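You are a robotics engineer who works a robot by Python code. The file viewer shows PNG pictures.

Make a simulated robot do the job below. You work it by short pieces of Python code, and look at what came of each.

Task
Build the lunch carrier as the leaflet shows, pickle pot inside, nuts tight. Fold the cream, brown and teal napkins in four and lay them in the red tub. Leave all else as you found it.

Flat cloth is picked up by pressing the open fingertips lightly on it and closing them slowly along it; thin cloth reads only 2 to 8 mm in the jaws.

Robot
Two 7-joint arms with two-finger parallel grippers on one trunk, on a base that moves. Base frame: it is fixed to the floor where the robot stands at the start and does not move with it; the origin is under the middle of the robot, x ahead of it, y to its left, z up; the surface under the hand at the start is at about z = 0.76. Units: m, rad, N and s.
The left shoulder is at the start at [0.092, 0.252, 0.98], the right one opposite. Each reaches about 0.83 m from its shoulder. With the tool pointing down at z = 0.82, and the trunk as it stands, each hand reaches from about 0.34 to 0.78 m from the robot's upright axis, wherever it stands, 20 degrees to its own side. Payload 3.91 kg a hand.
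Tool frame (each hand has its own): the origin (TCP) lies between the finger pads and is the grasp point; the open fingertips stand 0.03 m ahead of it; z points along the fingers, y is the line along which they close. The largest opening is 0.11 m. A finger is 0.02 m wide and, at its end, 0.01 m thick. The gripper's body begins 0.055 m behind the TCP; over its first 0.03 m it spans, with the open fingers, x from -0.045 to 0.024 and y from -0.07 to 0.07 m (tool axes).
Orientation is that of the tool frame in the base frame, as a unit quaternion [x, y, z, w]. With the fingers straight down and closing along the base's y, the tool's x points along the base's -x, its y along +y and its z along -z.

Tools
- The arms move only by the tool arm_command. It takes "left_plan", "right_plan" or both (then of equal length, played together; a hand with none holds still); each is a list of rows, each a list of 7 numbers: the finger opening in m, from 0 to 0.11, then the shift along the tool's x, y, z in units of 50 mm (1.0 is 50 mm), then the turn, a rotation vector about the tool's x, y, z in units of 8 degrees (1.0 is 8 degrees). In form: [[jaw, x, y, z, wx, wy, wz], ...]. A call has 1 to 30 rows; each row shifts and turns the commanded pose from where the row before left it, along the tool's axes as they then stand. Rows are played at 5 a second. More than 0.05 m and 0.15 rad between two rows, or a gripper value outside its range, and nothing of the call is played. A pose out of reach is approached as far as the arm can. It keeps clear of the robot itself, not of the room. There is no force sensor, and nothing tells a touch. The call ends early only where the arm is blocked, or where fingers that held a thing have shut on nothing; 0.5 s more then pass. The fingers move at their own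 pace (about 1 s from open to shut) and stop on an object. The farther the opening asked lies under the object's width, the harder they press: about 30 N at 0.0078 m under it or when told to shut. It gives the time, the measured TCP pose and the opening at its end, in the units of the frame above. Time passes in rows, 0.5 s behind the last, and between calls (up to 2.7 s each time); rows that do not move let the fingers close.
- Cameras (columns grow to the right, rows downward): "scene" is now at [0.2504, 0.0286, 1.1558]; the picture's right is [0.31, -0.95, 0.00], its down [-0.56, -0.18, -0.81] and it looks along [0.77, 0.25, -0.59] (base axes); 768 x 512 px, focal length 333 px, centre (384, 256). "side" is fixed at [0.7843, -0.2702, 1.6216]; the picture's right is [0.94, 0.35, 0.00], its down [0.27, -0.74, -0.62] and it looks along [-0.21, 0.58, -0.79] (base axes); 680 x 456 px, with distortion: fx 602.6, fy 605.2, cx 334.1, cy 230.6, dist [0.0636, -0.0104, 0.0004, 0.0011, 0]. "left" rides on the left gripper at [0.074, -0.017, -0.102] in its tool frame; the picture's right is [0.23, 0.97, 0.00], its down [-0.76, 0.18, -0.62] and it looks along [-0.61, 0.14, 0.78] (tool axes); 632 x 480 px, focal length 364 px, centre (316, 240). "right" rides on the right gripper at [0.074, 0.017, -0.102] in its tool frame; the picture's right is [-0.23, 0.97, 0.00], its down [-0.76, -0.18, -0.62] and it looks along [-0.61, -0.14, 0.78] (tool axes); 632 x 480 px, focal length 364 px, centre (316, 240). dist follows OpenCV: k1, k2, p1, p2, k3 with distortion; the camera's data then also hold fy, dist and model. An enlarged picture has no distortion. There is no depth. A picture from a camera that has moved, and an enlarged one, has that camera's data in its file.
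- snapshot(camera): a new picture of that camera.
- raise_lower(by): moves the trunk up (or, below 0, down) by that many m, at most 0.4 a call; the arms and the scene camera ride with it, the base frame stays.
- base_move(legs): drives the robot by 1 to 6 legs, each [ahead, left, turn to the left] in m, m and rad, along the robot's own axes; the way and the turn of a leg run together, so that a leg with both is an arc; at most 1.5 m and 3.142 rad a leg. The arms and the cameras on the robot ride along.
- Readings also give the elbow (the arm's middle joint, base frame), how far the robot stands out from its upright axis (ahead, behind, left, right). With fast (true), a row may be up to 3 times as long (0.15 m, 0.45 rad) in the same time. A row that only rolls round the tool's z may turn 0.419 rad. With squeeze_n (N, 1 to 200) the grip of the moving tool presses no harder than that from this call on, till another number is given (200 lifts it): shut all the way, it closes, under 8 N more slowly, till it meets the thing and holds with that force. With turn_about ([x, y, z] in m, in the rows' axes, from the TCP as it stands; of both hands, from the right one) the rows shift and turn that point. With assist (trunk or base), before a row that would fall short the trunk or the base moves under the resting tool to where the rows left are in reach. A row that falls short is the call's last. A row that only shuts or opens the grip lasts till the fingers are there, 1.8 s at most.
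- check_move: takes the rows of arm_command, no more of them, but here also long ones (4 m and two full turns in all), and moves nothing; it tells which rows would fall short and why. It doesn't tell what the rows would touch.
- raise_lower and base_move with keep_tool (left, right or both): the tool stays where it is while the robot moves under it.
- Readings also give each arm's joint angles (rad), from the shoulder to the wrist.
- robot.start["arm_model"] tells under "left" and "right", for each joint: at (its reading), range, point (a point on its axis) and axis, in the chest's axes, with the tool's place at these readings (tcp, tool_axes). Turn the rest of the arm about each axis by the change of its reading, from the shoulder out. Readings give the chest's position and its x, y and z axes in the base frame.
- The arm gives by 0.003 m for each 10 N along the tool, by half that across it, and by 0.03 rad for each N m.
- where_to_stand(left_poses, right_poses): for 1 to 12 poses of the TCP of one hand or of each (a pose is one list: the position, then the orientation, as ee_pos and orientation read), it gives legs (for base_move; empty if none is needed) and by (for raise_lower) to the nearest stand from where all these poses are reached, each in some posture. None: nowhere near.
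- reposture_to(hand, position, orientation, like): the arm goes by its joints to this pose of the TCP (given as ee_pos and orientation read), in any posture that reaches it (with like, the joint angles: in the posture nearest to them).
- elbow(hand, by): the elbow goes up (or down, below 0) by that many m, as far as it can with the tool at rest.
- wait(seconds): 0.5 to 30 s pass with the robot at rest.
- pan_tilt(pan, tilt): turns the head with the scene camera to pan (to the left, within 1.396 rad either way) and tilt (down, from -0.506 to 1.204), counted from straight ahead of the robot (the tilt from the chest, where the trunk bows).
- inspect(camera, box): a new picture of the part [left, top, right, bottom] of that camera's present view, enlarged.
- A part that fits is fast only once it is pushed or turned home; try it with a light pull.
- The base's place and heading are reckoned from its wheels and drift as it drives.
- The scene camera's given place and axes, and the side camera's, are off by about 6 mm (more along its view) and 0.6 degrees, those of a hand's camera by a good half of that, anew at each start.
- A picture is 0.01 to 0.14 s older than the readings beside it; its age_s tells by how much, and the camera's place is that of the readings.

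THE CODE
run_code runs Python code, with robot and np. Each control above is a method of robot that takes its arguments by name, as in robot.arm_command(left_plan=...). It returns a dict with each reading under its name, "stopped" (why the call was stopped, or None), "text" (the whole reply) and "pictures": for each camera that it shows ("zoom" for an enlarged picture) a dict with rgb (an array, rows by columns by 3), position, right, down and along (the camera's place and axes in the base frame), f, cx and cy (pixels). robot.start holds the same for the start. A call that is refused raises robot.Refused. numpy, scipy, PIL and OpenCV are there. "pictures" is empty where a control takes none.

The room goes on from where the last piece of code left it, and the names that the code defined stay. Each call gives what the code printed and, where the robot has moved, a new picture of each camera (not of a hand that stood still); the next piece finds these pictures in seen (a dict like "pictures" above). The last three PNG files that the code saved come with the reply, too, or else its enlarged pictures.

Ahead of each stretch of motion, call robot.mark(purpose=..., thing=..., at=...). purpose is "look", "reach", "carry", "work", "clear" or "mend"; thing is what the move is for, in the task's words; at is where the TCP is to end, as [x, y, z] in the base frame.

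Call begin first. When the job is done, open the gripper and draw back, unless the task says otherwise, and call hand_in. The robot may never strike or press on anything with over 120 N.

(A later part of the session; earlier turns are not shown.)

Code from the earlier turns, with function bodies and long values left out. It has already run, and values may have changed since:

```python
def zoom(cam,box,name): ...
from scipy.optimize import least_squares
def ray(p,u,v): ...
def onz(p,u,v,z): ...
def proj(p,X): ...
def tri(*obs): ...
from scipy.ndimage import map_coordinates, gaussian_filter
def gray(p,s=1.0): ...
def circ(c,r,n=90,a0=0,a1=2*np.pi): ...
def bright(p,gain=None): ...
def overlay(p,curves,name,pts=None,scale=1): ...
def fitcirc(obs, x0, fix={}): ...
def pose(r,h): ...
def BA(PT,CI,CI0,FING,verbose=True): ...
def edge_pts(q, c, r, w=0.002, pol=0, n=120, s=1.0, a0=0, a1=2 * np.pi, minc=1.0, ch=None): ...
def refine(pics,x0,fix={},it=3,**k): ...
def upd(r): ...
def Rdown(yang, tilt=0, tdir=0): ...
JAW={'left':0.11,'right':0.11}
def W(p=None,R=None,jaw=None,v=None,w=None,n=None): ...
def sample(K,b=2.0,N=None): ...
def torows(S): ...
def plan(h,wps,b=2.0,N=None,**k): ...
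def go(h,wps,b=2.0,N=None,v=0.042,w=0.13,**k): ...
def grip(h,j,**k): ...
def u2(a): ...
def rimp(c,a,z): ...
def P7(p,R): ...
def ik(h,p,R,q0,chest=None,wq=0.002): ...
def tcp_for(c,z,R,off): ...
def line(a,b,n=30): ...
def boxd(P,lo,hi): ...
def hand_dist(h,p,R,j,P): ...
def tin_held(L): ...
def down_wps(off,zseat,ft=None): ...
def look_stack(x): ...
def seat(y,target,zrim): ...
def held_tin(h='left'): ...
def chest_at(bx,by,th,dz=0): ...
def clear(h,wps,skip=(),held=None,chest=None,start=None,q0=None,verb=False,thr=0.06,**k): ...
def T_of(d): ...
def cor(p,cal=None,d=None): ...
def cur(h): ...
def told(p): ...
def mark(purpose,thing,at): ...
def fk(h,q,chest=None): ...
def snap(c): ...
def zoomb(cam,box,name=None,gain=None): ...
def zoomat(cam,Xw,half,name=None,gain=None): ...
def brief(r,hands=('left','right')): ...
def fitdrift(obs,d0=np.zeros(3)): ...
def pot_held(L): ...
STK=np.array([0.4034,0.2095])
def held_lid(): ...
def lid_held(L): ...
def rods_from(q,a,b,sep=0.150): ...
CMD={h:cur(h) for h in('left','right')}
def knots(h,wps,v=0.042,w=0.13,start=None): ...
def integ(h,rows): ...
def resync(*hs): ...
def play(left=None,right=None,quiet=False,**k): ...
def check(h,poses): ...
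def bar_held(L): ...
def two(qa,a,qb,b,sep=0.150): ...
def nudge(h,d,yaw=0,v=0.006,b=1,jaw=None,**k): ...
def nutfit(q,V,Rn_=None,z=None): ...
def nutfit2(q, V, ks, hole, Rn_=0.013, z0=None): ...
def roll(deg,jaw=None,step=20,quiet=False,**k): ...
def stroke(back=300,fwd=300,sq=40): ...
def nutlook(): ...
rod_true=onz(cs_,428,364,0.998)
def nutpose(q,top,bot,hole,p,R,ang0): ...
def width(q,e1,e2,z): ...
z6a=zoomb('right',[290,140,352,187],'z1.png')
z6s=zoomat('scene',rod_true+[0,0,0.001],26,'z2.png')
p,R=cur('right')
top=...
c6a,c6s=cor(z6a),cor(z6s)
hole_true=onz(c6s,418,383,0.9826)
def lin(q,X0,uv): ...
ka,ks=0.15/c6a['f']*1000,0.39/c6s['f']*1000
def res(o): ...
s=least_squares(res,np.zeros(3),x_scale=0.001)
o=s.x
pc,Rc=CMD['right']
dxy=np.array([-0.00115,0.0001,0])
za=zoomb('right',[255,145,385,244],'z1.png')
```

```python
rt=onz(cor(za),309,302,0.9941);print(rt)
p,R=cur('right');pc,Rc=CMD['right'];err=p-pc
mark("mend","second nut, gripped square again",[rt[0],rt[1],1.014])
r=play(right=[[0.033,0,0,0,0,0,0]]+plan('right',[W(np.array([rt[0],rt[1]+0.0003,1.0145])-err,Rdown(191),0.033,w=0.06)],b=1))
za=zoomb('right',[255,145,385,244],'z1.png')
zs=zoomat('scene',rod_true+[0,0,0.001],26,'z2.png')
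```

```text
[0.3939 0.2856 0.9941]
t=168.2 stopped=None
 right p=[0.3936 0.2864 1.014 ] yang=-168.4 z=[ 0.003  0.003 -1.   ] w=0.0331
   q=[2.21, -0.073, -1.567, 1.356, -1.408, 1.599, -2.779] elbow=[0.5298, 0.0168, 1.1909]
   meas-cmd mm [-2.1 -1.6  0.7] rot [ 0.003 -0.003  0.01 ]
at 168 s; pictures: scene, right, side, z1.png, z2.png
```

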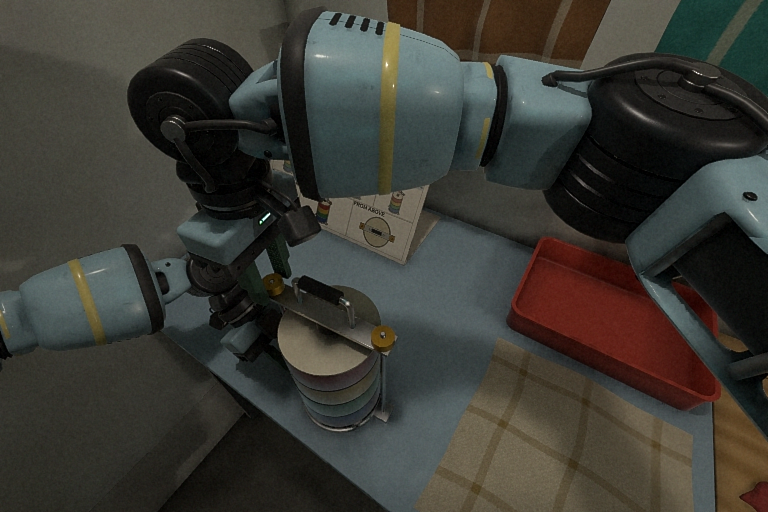

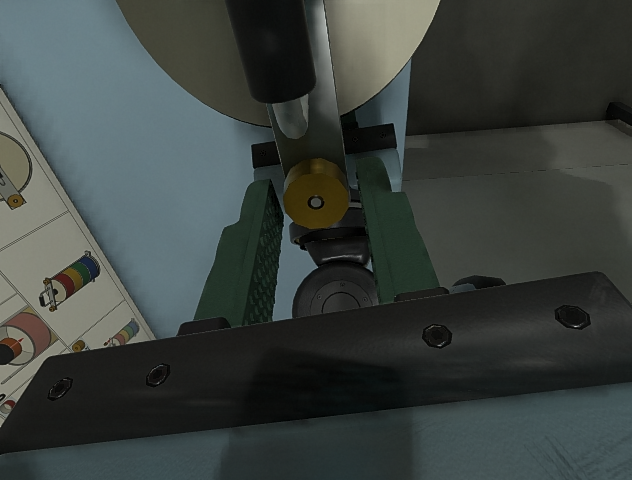

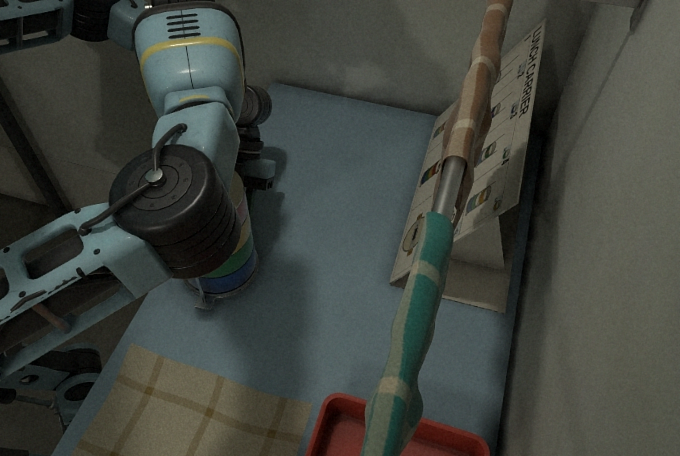

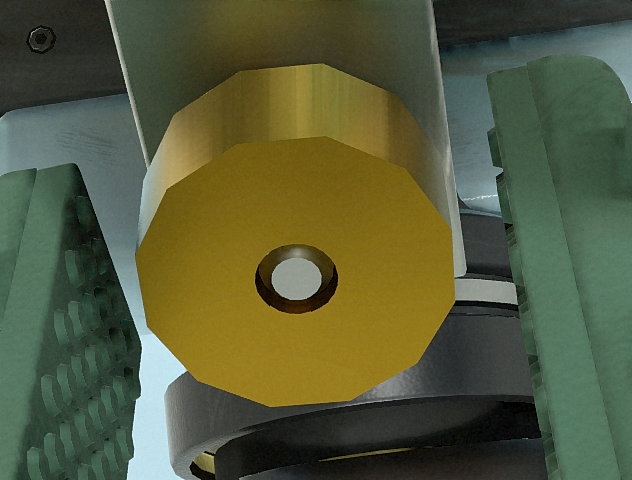

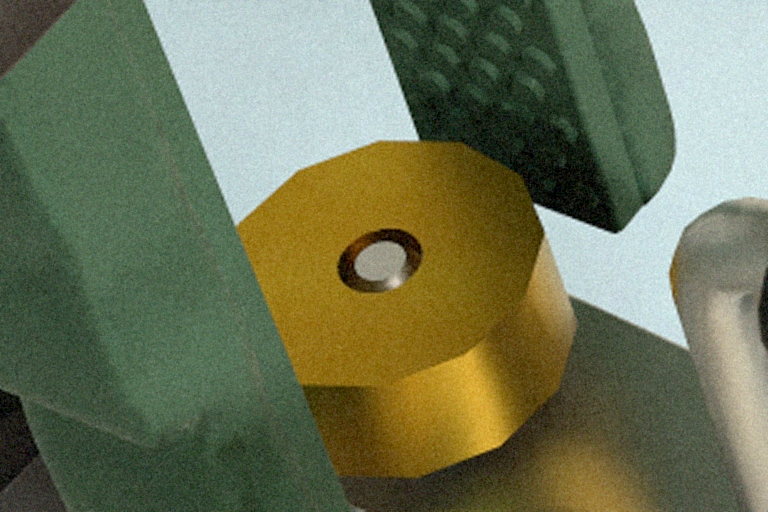

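```python
p,R=cur('right')
top,ax=nutpose(cor(za),{0:(243,143),1:(325,136),2:(399,165),3:(447,223),4:(455,296),5:(421,363),6:(353,403),7:(271,407),8:(195,381),9:(147,327),10:(136,256),11:(168,188)},{0:(241,72),1:(321,64),2:(394,92),11:(172,117)},(297,279),p,R,-1.29)
d=top-p-R.apply([0,0.0002,0.02]);d[2]=0;print(d)
pc,Rc=CMD['right']
mark("work","second nut, screwed down",p+d-[0,0,0.003])
rows=plan('right',[W(pc+d*0.8)],b=1)+[[0.012,0,0,0,0,0,0]]+[[0.012,0,0,0.0022/0.05,0,0,0]]+[[0.012,0,0,0,0,0,330/14/8]]*14
r=play(right=rows,squeeze_n=40)
nutlook()
```

```text
top [0.394  0.2849 0.9948] axis [-0.0166 -0.0203  0.9997] tilt 1.5 rms 2.29 | in tool top [ 1.6102 -0.0056 19.2068] axis [ 0.0141  0.0173 -0.9998] bottom [0.3942 0.2851 0.9828]
[ 0.0005 -0.0015  0.    ]
t=172.2 stopped=None
 right p=[0.3952 0.2845 1.0137] yang=-138.9 z=[ 0.01   0.002 -1.   ] w=0.0232
   q=[2.613, -0.176, -2.082, 1.365, -0.843, 1.19, 2.798] elbow=[0.4759, 0.0089, 1.3]
   meas-cmd mm [-0.9 -2.3  2.6] rot [ 0.002 -0.01   0.001]
left [0.3933 0.3017 0.7949] 0.0278
at 172 s; pictures: scene, right, side, z1.png
```

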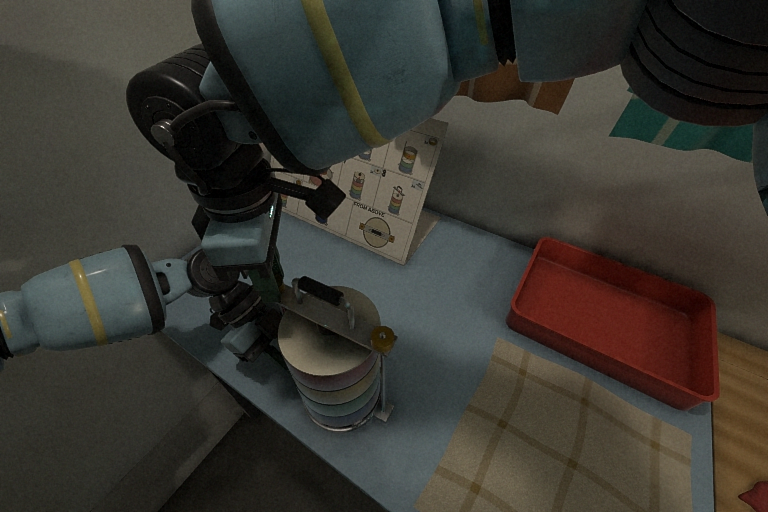

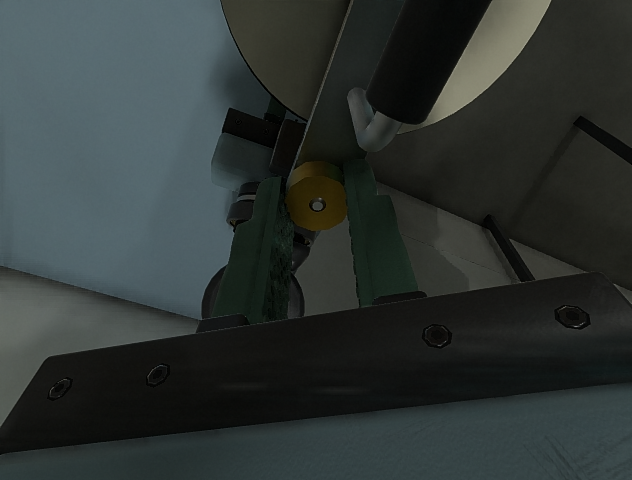

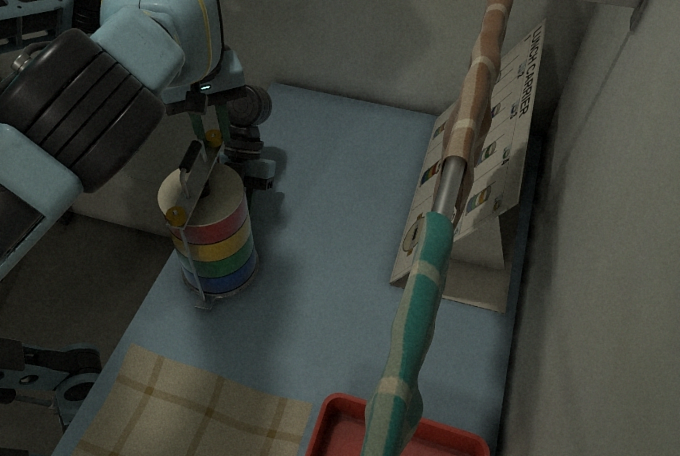

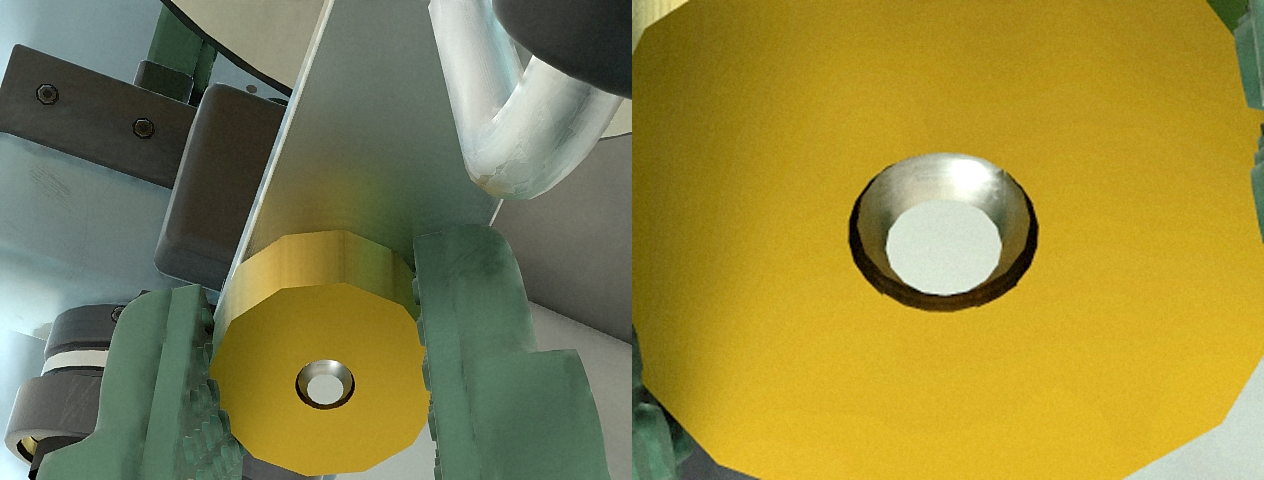

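```python
r=stroke()
if not r['stopped']: r=stroke()
nutlook()
```

```text
t=179.3 stopped=None
 right p=[0.3947 0.2852 1.0119] yang=-138.8 z=[ 0.004  0.005 -1.   ] w=0.0232
   q=[2.597, -0.166, -2.063, 1.37, -0.867, 1.196, 2.808] elbow=[0.4802, 0.009, 1.2951]
   meas-cmd mm [-1.4 -1.6  0.8] rot [ 0.005 -0.004  0.004]
t=186.6 stopped=None
 right p=[0.3944 0.2856 1.0118] yang=-138.8 z=[ 0.004  0.005 -1.   ] w=0.0232
   q=[2.58, -0.159, -2.04, 1.365, -0.895, 1.215, 2.822] elbow=[0.484, 0.0089, 1.291]
   meas-cmd mm [-1.7 -1.1  0.7] rot [ 0.005 -0.004  0.004]
left [0.3932 0.3018 0.7949] 0.0278
at 187 s; pictures: scene, side, z1.png
```

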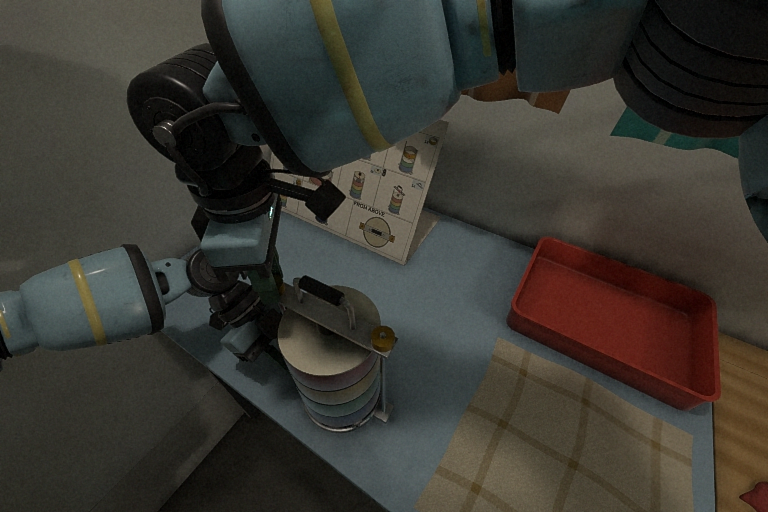

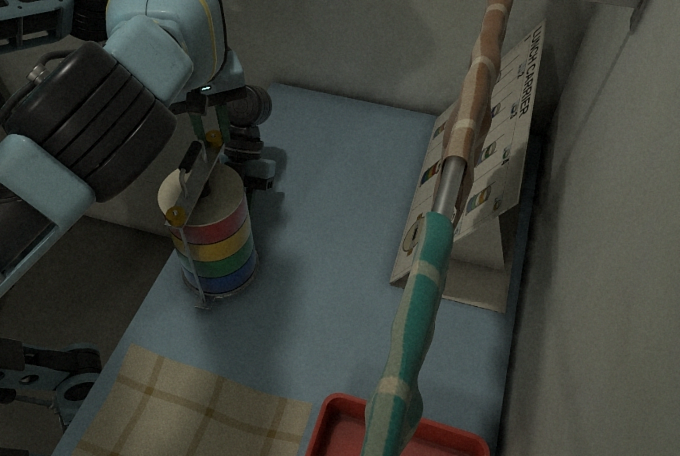

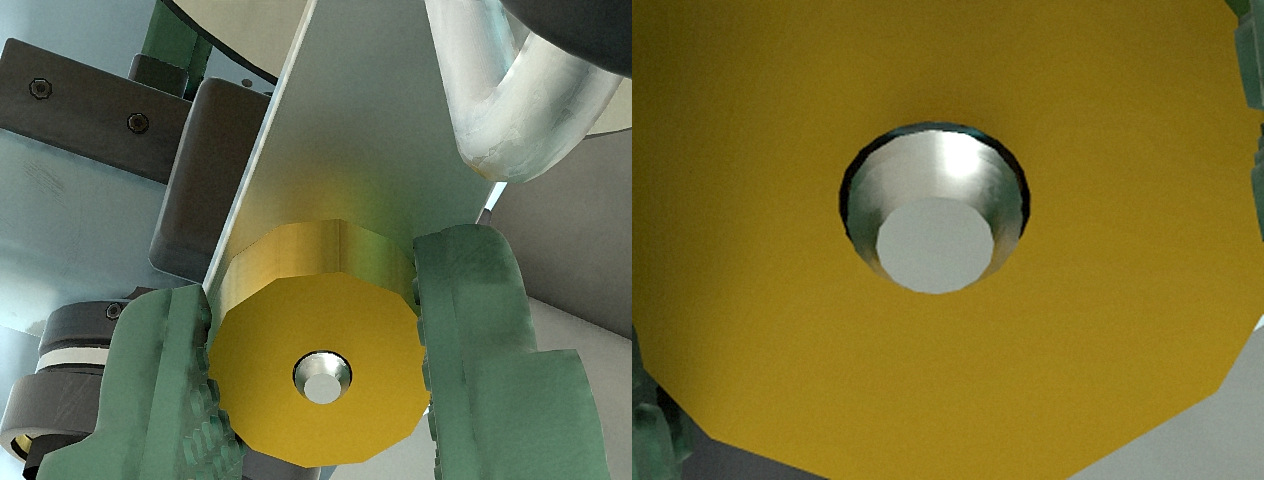

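```python
r=stroke()
nutlook()
zB_=zoomat('scene',np.r_[STK,0.99],100,'z3.png')
```

```text
t=193.6 stopped=None
 right p=[0.3945 0.2853 1.0127] yang=-139.0 z=[ 0.003  0.007 -1.   ] w=0.0237
   q=[2.576, -0.152, -2.032, 1.368, -0.904, 1.218, 2.833] elbow=[0.4861, 0.008, 1.29]
   meas-cmd mm [-1.6 -1.4  1.6] rot [ 0.007 -0.003 -0.   ]
left [0.3932 0.3018 0.7949] 0.0278
at 194 s; pictures: scene, side, z1.png, z3.png
```

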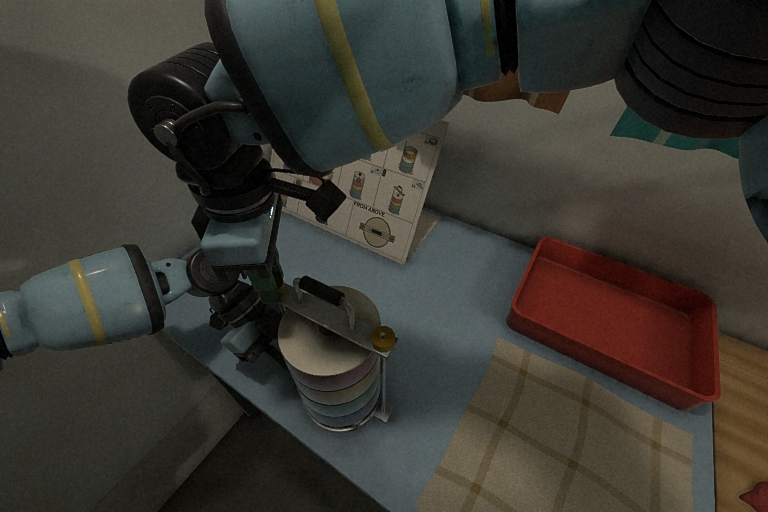

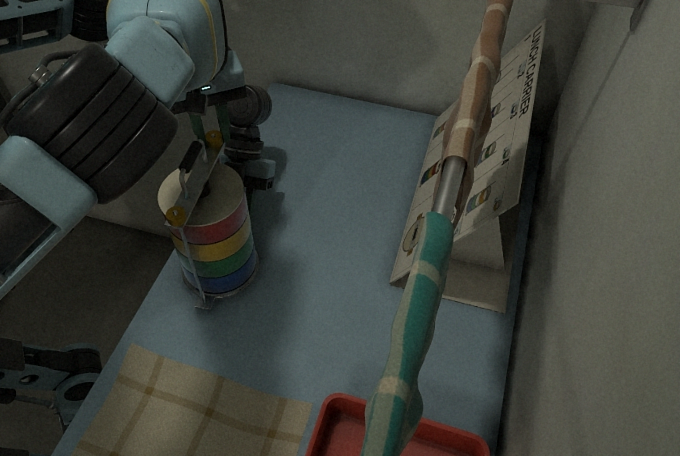

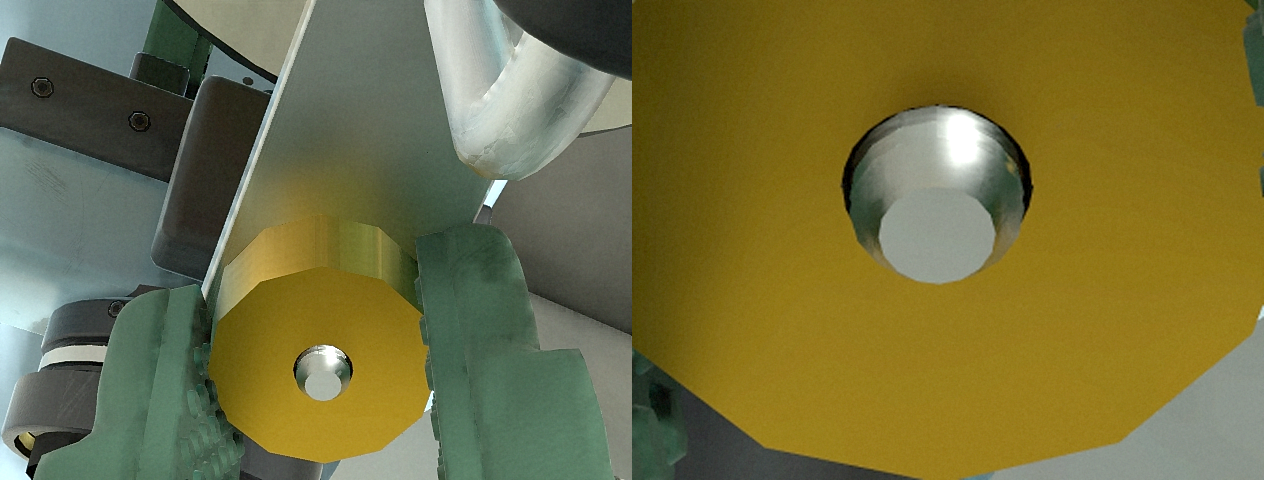

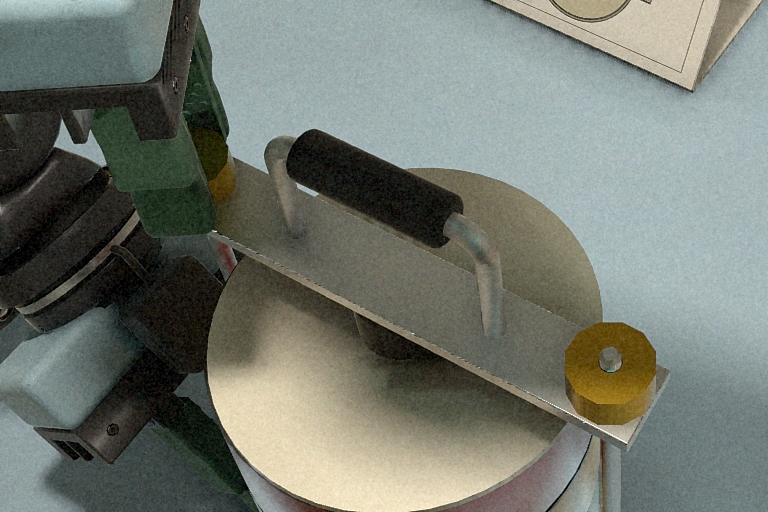

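```python
def nutangle(z_top):
    # angle (mod 30 deg) and centre of the nut's top face from the hand camera, by colour outline
    q=cor(zoomb('right',[262,150,372,234]));return q
def top_angle(q,hole_guess,z):
    c=onz(q,*hole_guess,z);best=[]
    g=gaussian_filter(q['rgb'].astype(float),(1,1,0));yel=g[...,0]-g[...,2]
    p,R=cur('right');a0=np.arctan2(*R.apply([-1,0,0])[[1,0]])
    pts=[]
    for a in np.radians(np.linspace(-50,50,81))+a0:
        rs=np.linspace(0.011,0.015,81);P=np.stack([c[0]+rs*np.cos(a),c[1]+rs*np.sin(a),np.full(81,z)],1);uv=proj(q,P)
        v=map_coordinates(yel,[uv[:,1]-.5,uv[:,0]-.5],order=1);i=np.argmin(np.gradient(v));pts.append(P[i,:2])
    pts=np.array(pts)
    def res(x):
        d=pts-x[:2];th=np.arctan2(d[:,1],d[:,0]);ph=(th-x[2])%(np.pi/6)-np.pi/12
        return (np.linalg.norm(d,axis=1)*np.cos(ph)-0.013*np.cos(np.pi/12))*1000
    S=[least_squares(res,[c[0],c[1],np.radians(a)],x_scale=[.001,.001,.1],loss='soft_l1',f_scale=0.05) for a in(0,10,20)]
    s=min(S,key=lambda s:s.cost);return round(np.degrees(s.x[2])%30,1),round(float(np.sqrt(np.mean(s.fun**2))),3)
def nut_state(name='z1.png'):
    q=cor(zoomb('right',[262,150,372,234],name));p,R=cur('right')
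    hole=proj(q,p+R.apply([0,0,0.0215]))[0]
    print('nut angle mod 30',top_angle(q,hole,p[2]-0.0215),'hand yang',round(np.degrees(np.arctan2(*R.apply([0,1,0])[[1,0]])),1))
nut_state('z2.png')
mark("work","second nut, tightened",cur('right')[0])
rows=[[0.032,0,0,0,0,0,0]]+[[0.032,0,0,0,0,0,-22.5/8]]*4+[[0.032,0,0,0,0,0,0],[0.012,0,0,0,0,0,0]]
r=play(right=rows,squeeze_n=70);nut_state('z3.png')
r=roll(12,step=6);nut_state()
```

```text
nut angle mod 30 (np.float64(28.5), 0.027) hand yang -139.0
t=196.6 stopped=None
 right p=[0.3941 0.2843 1.0129] yang=-49.0 z=[ 0.002  0.001 -1.   ] w=0.0236
   q=[2.423, -0.098, -1.843, 1.365, -1.126, 1.368, 1.353] elbow=[0.5118, 0.0101, 1.2519]
   meas-cmd mm [-2.  -2.4  1.8] rot [ 0.001 -0.002 -0.001]
nut angle mod 30 (np.float64(28.5), 0.024) hand yang -49.0
t=197.5 stopped=None
 right p=[0.3947 0.2848 1.0126] yang=-59.9 z=[ 0.005  0.003 -1.   ] w=0.0238
   q=[2.438, -0.103, -1.862, 1.367, -1.11, 1.351, 1.538] elbow=[0.5099, 0.0101, 1.257]
   meas-cmd mm [-1.4 -2.   1.5] rot [ 0.003 -0.005  0.019]
nut angle mod 30 (np.float64(28.2), 0.03) hand yang -59.9
at 197 s; pictures: scene, right, side, z2.png, z3.png, z1.png
```

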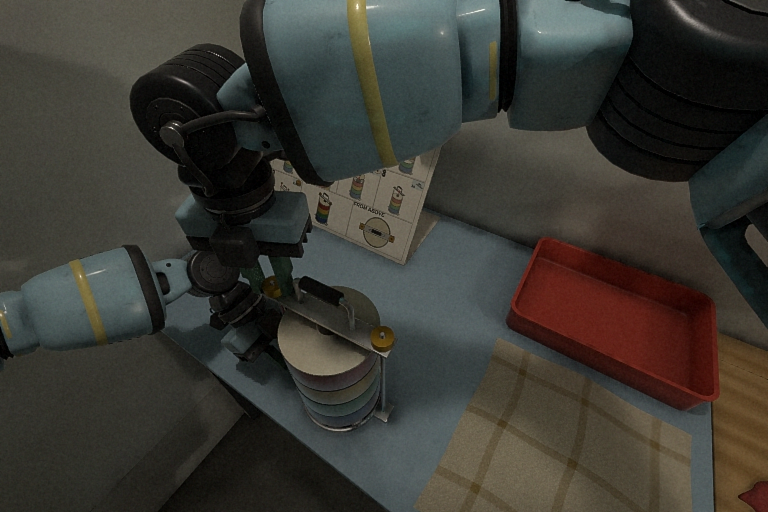

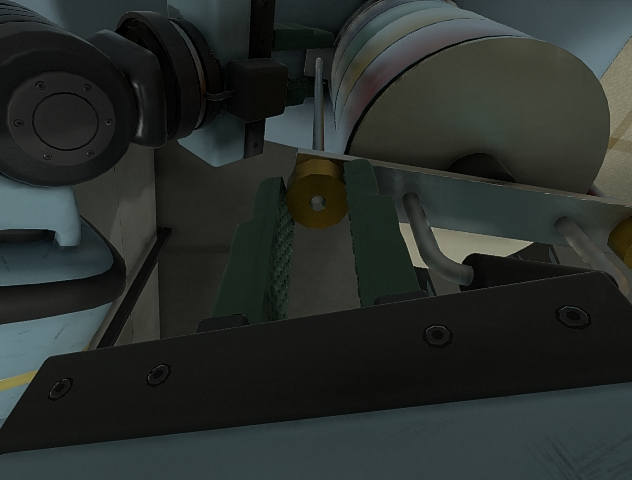

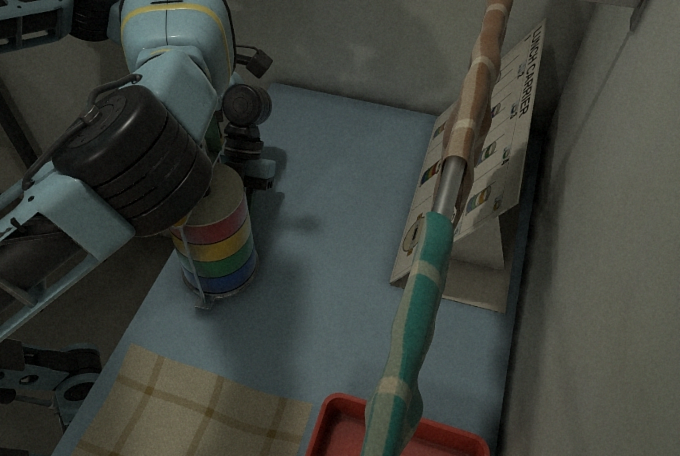

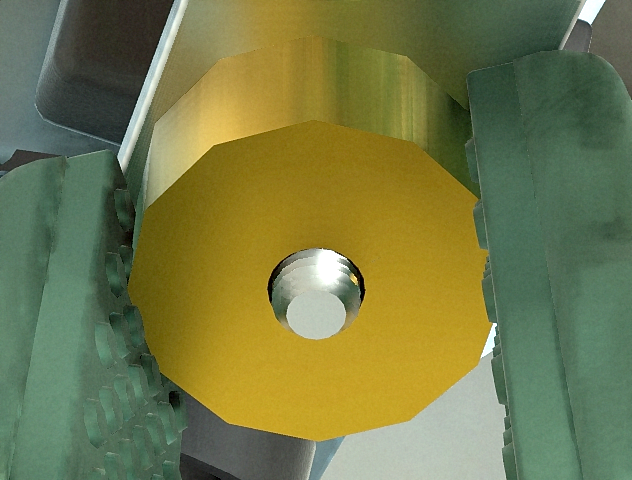

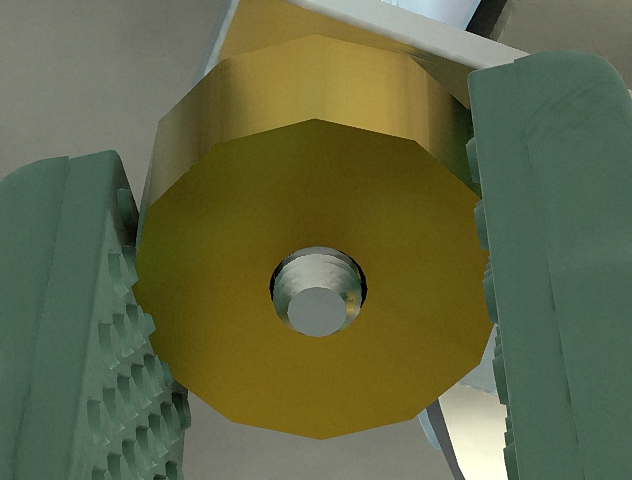

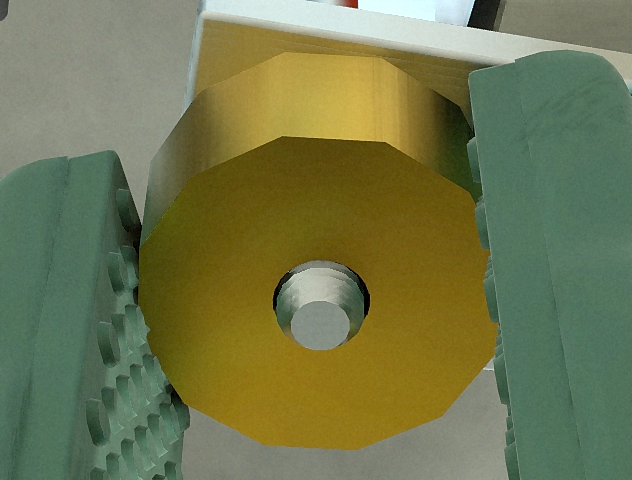

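```python
p,R=cur('right');pc,Rc=CMD['right'];err=np.array([-0.0012,-0.0023,0.0007])
g=np.array([0.4127,0.1361,1.0115])
wps=[W(pc+[0,0,0.064],v=0.03),W(g-err+[0,0,0.064],Rdown(-1)),W(g-err+[0,0,0.02],v=0.025),W(g-err,v=0.012)]
JAW['right']=0.033
clear('right',wps,skip=('table',))
mark("clear","second nut",p+[0,0,0.06])
grip('right',0.033,quiet=True)
mark("reach","first nut",g)
r=go('right',wps)
nut_state()
```

```text
16 rows {'rodL': (0.014, 'f', 1), 'rodR': (0.014, 'f', 14), 'stack': (0.026, 'f', 16), 'handle': (0.009, 'f', 3)} q end [ 2.41  0.32 -1.74  2.   -1.27  1.39  0.78] ik err 0.000
t=201.7 stopped=None
 right p=[0.4122 0.1368 1.0119] yang=-0.8 z=[ 0.003  0.006 -1.   ] w=0.0329
   q=[2.407, 0.323, -1.726, 2.014, -1.276, 1.395, 0.787] elbow=[0.6021, -0.0959, 1.2471]
   meas-cmd mm [-1.7 -1.6  1.1] rot [ 0.006 -0.003  0.003]
nut angle mod 30 (np.float64(19.5), 0.021) hand yang -0.8
at 202 s; pictures: scene, right, side, z1.png
```

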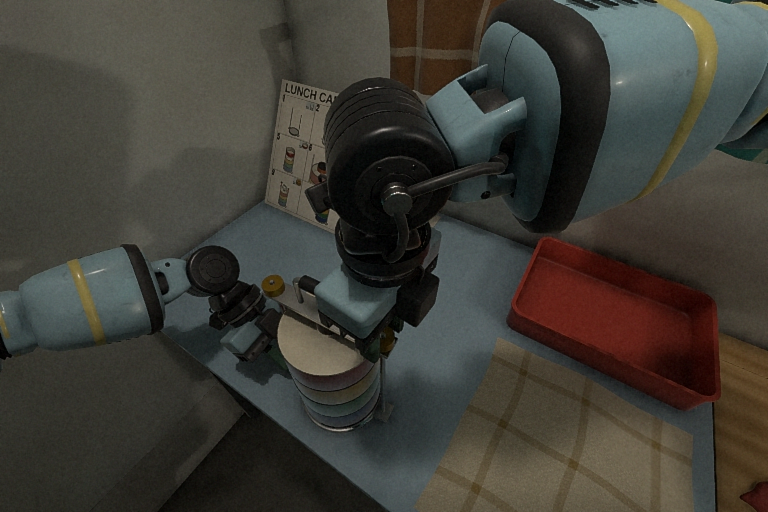

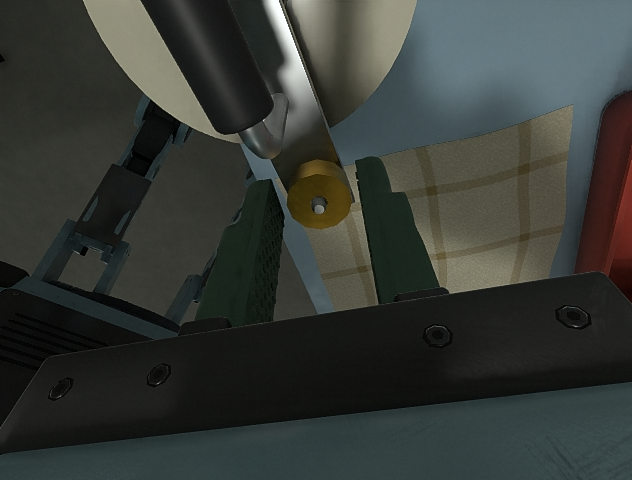

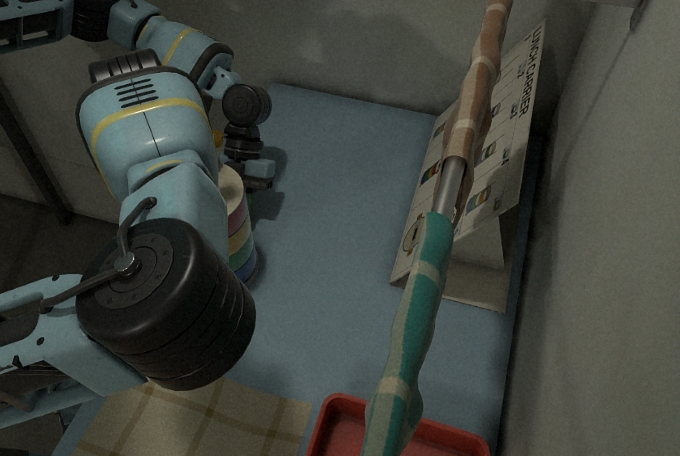

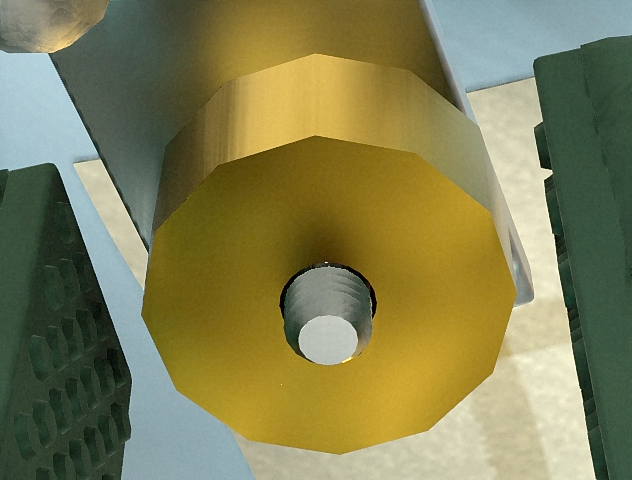

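```python
mark("work","first nut, tightened",cur('right')[0])
r=play(right=[[0.0,0,0,0,0,0,0]]+[[0.0,0,0,0,0,0,7.5/8]]*2,squeeze_n=70);nut_state();print(cur('left')[0])
```

```text
t=202.9 stopped=None
 right p=[0.4127 0.137  1.0118] yang=-15.6 z=[ 0.006 -0.001 -1.   ] w=0.0232
   q=[2.436, 0.314, -1.759, 2.009, -1.253, 1.367, 1.03] elbow=[0.598, -0.0949, 1.2559]
   meas-cmd mm [-1.2 -1.4  1. ] rot [-0.001 -0.006  0.008]
nut angle mod 30 (np.float64(5.9), 0.03) hand yang -15.6
[0.3932 0.3018 0.7949]
at 203 s; pictures: scene, right, side, z1.png
```

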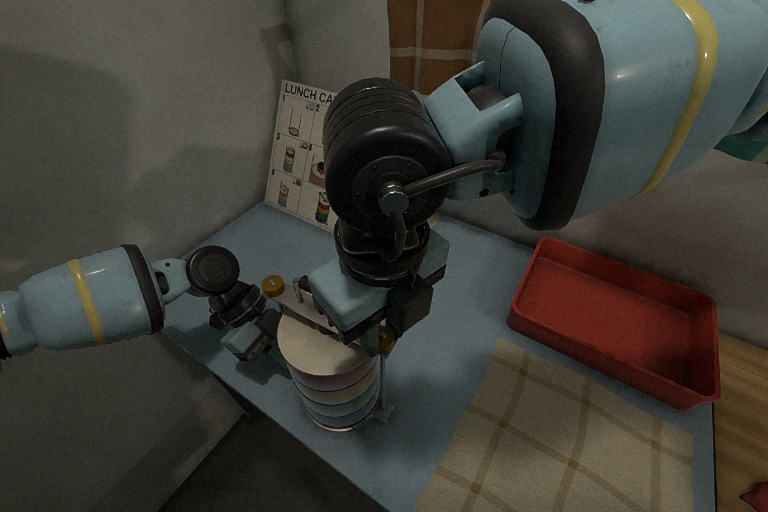

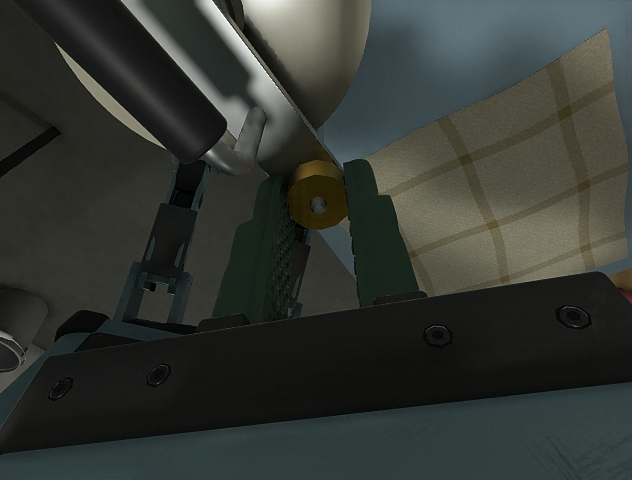

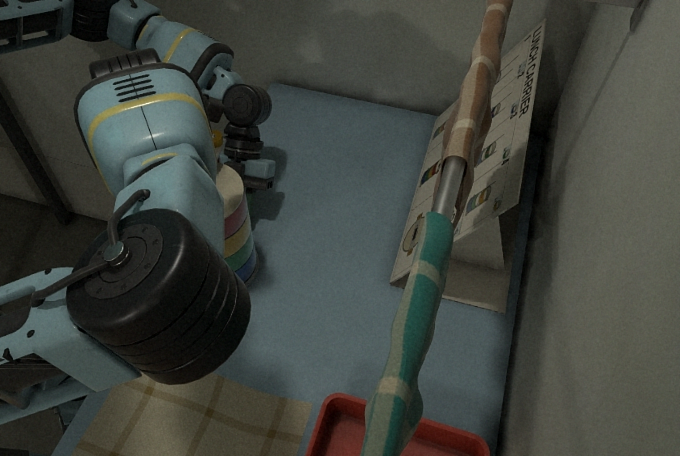

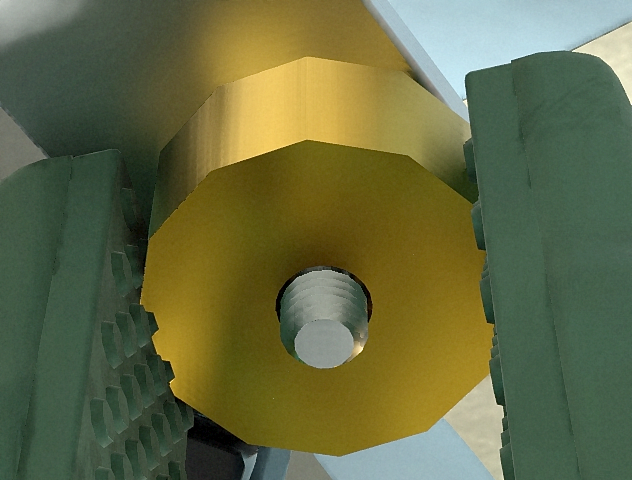

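```python
def nut_state(name='z1.png'):
    q=cor(zoomb('right',[262,150,372,234],name));p,R=cur('right')
    hole=proj(q,p+R.apply([0,0,0.0215]))[0]
    a,e=top_angle(q,hole,p[2]-0.0215);y=np.degrees(np.arctan2(*R.apply([0,1,0])[[1,0]]))
    print('nut angle mod 30',a,e,'hand yang',round(y,1),'nut in hand',round((a-y)%30,1));return a,y
a0,y0=nut_state()
for i in range(5):
    r=roll(20,step=10)
    a1,y1=nut_state()
    slip=((a1-y1)-(a0-y0)+8)%30-8;print('slip',round(slip,1));a0,y0=a1,y1
    if slip>8 or r['stopped']: break
print(cur('left')[0])
```

```text
nut angle mod 30 5.9 0.033 hand yang -15.6 nut in hand 21.5
t=203.7 stopped=None
 right p=[0.4129 0.1367 1.0118] yang=-35.6 z=[ 0.006  0.001 -1.   ] w=0.0232
   q=[2.466, 0.309, -1.787, 2.011, -1.236, 1.34, 1.372] elbow=[0.595, -0.0961, 1.2641]
   meas-cmd mm [-1.  -1.7  1. ] rot [ 0.001 -0.006  0.006]
nut angle mod 30 15.9 0.022 hand yang -35.6 nut in hand 21.5
slip 0.1
t=204.4 stopped=None
 right p=[0.413  0.1365 1.0118] yang=-55.1 z=[ 0.007 -0.002 -1.   ] w=0.0232
   q=[2.494, 0.304, -1.817, 2.011, -1.216, 1.311, 1.702] elbow=[0.591, -0.0968, 1.272]
   meas-cmd mm [-0.9 -1.9  1. ] rot [-0.002 -0.007  0.015]
nut angle mod 30 27.0 0.024 hand yang -55.1 nut in hand 22.1
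slip 0.6
t=205.3 stopped=None
 right p=[0.4131 0.1362 1.0116] yang=-75.6 z=[ 0.004 -0.002 -1.   ] w=0.0232
   q=[2.541, 0.29, -1.869, 2.011, -1.182, 1.26, 2.037] elbow=[0.5839, -0.0979, 1.2859]
   meas-cmd mm [-0.8 -2.2  0.8] rot [-0.002 -0.004  0.007]
nut angle mod 30 7.1 0.023 hand yang -75.6 nut in hand 22.7
slip 0.6
t=206.0 stopped=None
 right p=[0.4126 0.1359 1.0116] yang=-95.2 z=[ 0.006 -0.    -1.   ] w=0.0232
   q=[2.576, 0.279, -1.904, 2.012, -1.155, 1.223, 2.367] elbow=[0.5789, -0.098, 1.2959]
   meas-cmd mm [-1.3 -2.5  0.8] rot [-0.    -0.006  0.013]
nut angle mod 30 17.9 0.02 hand yang -95.2 nut in hand 23.1
slip 0.4
t=206.8 stopped=None
 right p=[0.4122 0.1356 1.0116] yang=-115.0 z=[ 0.006 -0.001 -1.   ] w=0.0232
   q=[2.615, 0.265, -1.943, 2.014, -1.126, 1.185, 2.691] elbow=[0.5721, -0.0991, 1.3061]
   meas-cmd mm [-1.7 -2.8  0.8] rot [-0.001 -0.006  0.017]
nut angle mod 30 28.3 0.028 hand yang -115.0 nut in hand 23.3
slip 0.2
[0.3934 0.3016 0.7949]
at 207 s; pictures: scene, right, side, z1.png
```

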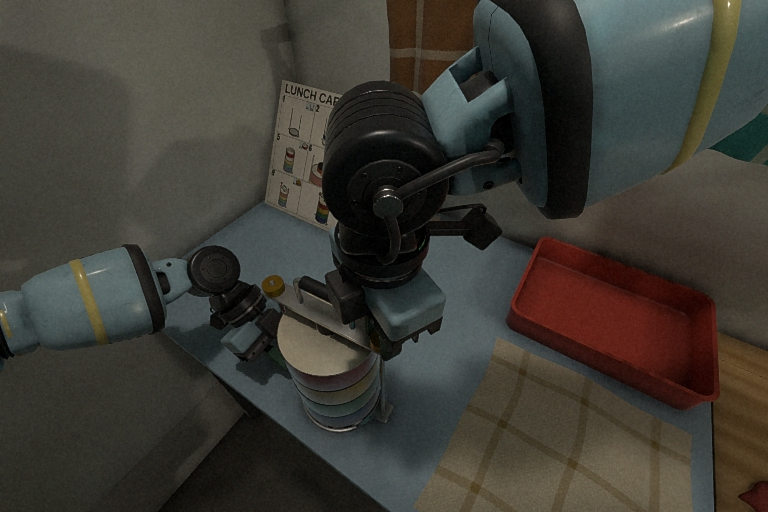

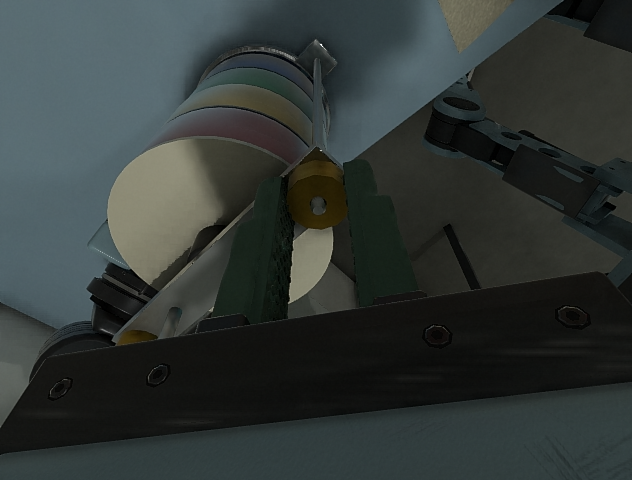

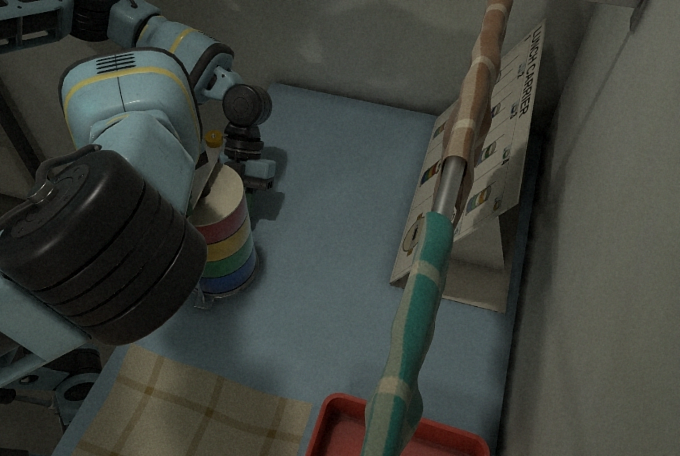

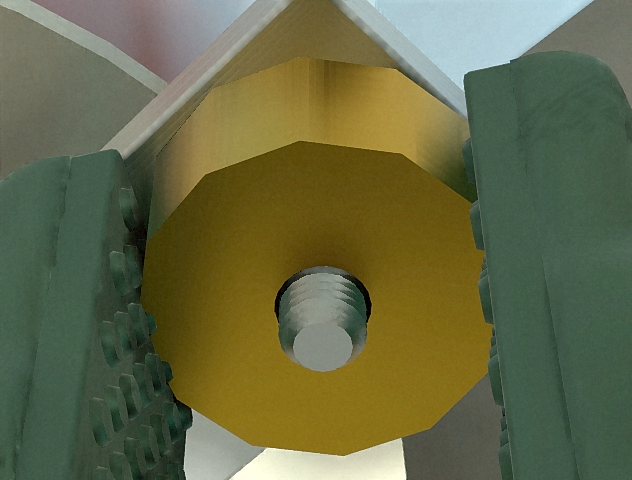

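```python
rows=[[0.032,0,0,0,0,0,0]]+[[0.032,0,0,0,0,0,-22.5/8]]*8+[[0.032,0,0,0,0,0,0],[0.0,0,0,0,0,0,0]]
r=play(right=rows,squeeze_n=70);a0,y0=nut_state()
for i in range(4):
    r=roll(20,step=10)
    a1,y1=nut_state()
    slip=((a1-y1)-(a0-y0)+8)%30-8;print('slip',round(slip,1));a0,y0=a1,y1
    if slip>8 or r['stopped']: break
print(cur('left')[0])
```

```text
t=209.8 stopped=None
 right p=[0.4119 0.1361 1.0121] yang=64.4 z=[ 0.001 -0.002 -1.   ] w=0.0232
   q=[2.325, 0.33, -1.639, 2.011, -1.318, 1.485, -0.332] elbow=[0.609, -0.0918, 1.2219]
   meas-cmd mm [-2.  -2.3  1.3] rot [-0.002 -0.001  0.007]
nut angle mod 30 28.3 0.024 hand yang 64.4 nut in hand 23.9
t=210.6 stopped=None
 right p=[0.4118 0.1359 1.0121] yang=45.2 z=[ 0.003 -0.003 -1.   ] w=0.0232
   q=[2.344, 0.328, -1.658, 2.011, -1.306, 1.468, -0.002] elbow=[0.6069, -0.0931, 1.2272]
   meas-cmd mm [-2.1 -2.5  1.3] rot [-0.003 -0.003  0.021]
nut angle mod 30 9.3 0.027 hand yang 45.2 nut in hand 24.1
slip 0.2
t=211.4 stopped=None
 right p=[0.4116 0.1356 1.0119] yang=25.1 z=[ 0.002 -0.004 -1.   ] w=0.0232
   q=[2.365, 0.325, -1.695, 2.009, -1.293, 1.433, 0.34] elbow=[0.6038, -0.094, 1.2381]
   meas-cmd mm [-2.3 -2.8  1.1] rot [-0.004 -0.002  0.02 ]
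nut angle mod 30 19.4 0.022 hand yang 25.1 nut in hand 24.3
slip 0.2
t=212.1 stopped=None
 right p=[0.4114 0.1356 1.0119] yang=5.6 z=[ 0.    -0.003 -1.   ] w=0.0234
   q=[2.386, 0.323, -1.716, 2.012, -1.281, 1.408, 0.677] elbow=[0.6029, -0.0952, 1.2441]
   meas-cmd mm [-2.5 -2.8  1.1] rot [-0.003 -0.     0.027]
nut angle mod 30 1.0 0.024 hand yang 5.6 nut in hand 25.4
slip 1.2
t=212.9 stopped=None
 right p=[0.4116 0.137  1.0118] yang=-15.4 z=[ 0.006  0.002 -1.   ] w=0.0243
   q=[2.414, 0.318, -1.742, 2.012, -1.271, 1.382, 1.037] elbow=[0.5998, -0.0951, 1.2519]
   meas-cmd mm [-2.3 -1.4  1. ] rot [ 0.002 -0.006  0.011]
nut angle mod 30 17.1 0.023 hand yang -15.4 nut in hand 2.5
slip 7.1
[0.3933 0.3016 0.7949]
at 213 s; pictures: scene, right, side, z1.png
```

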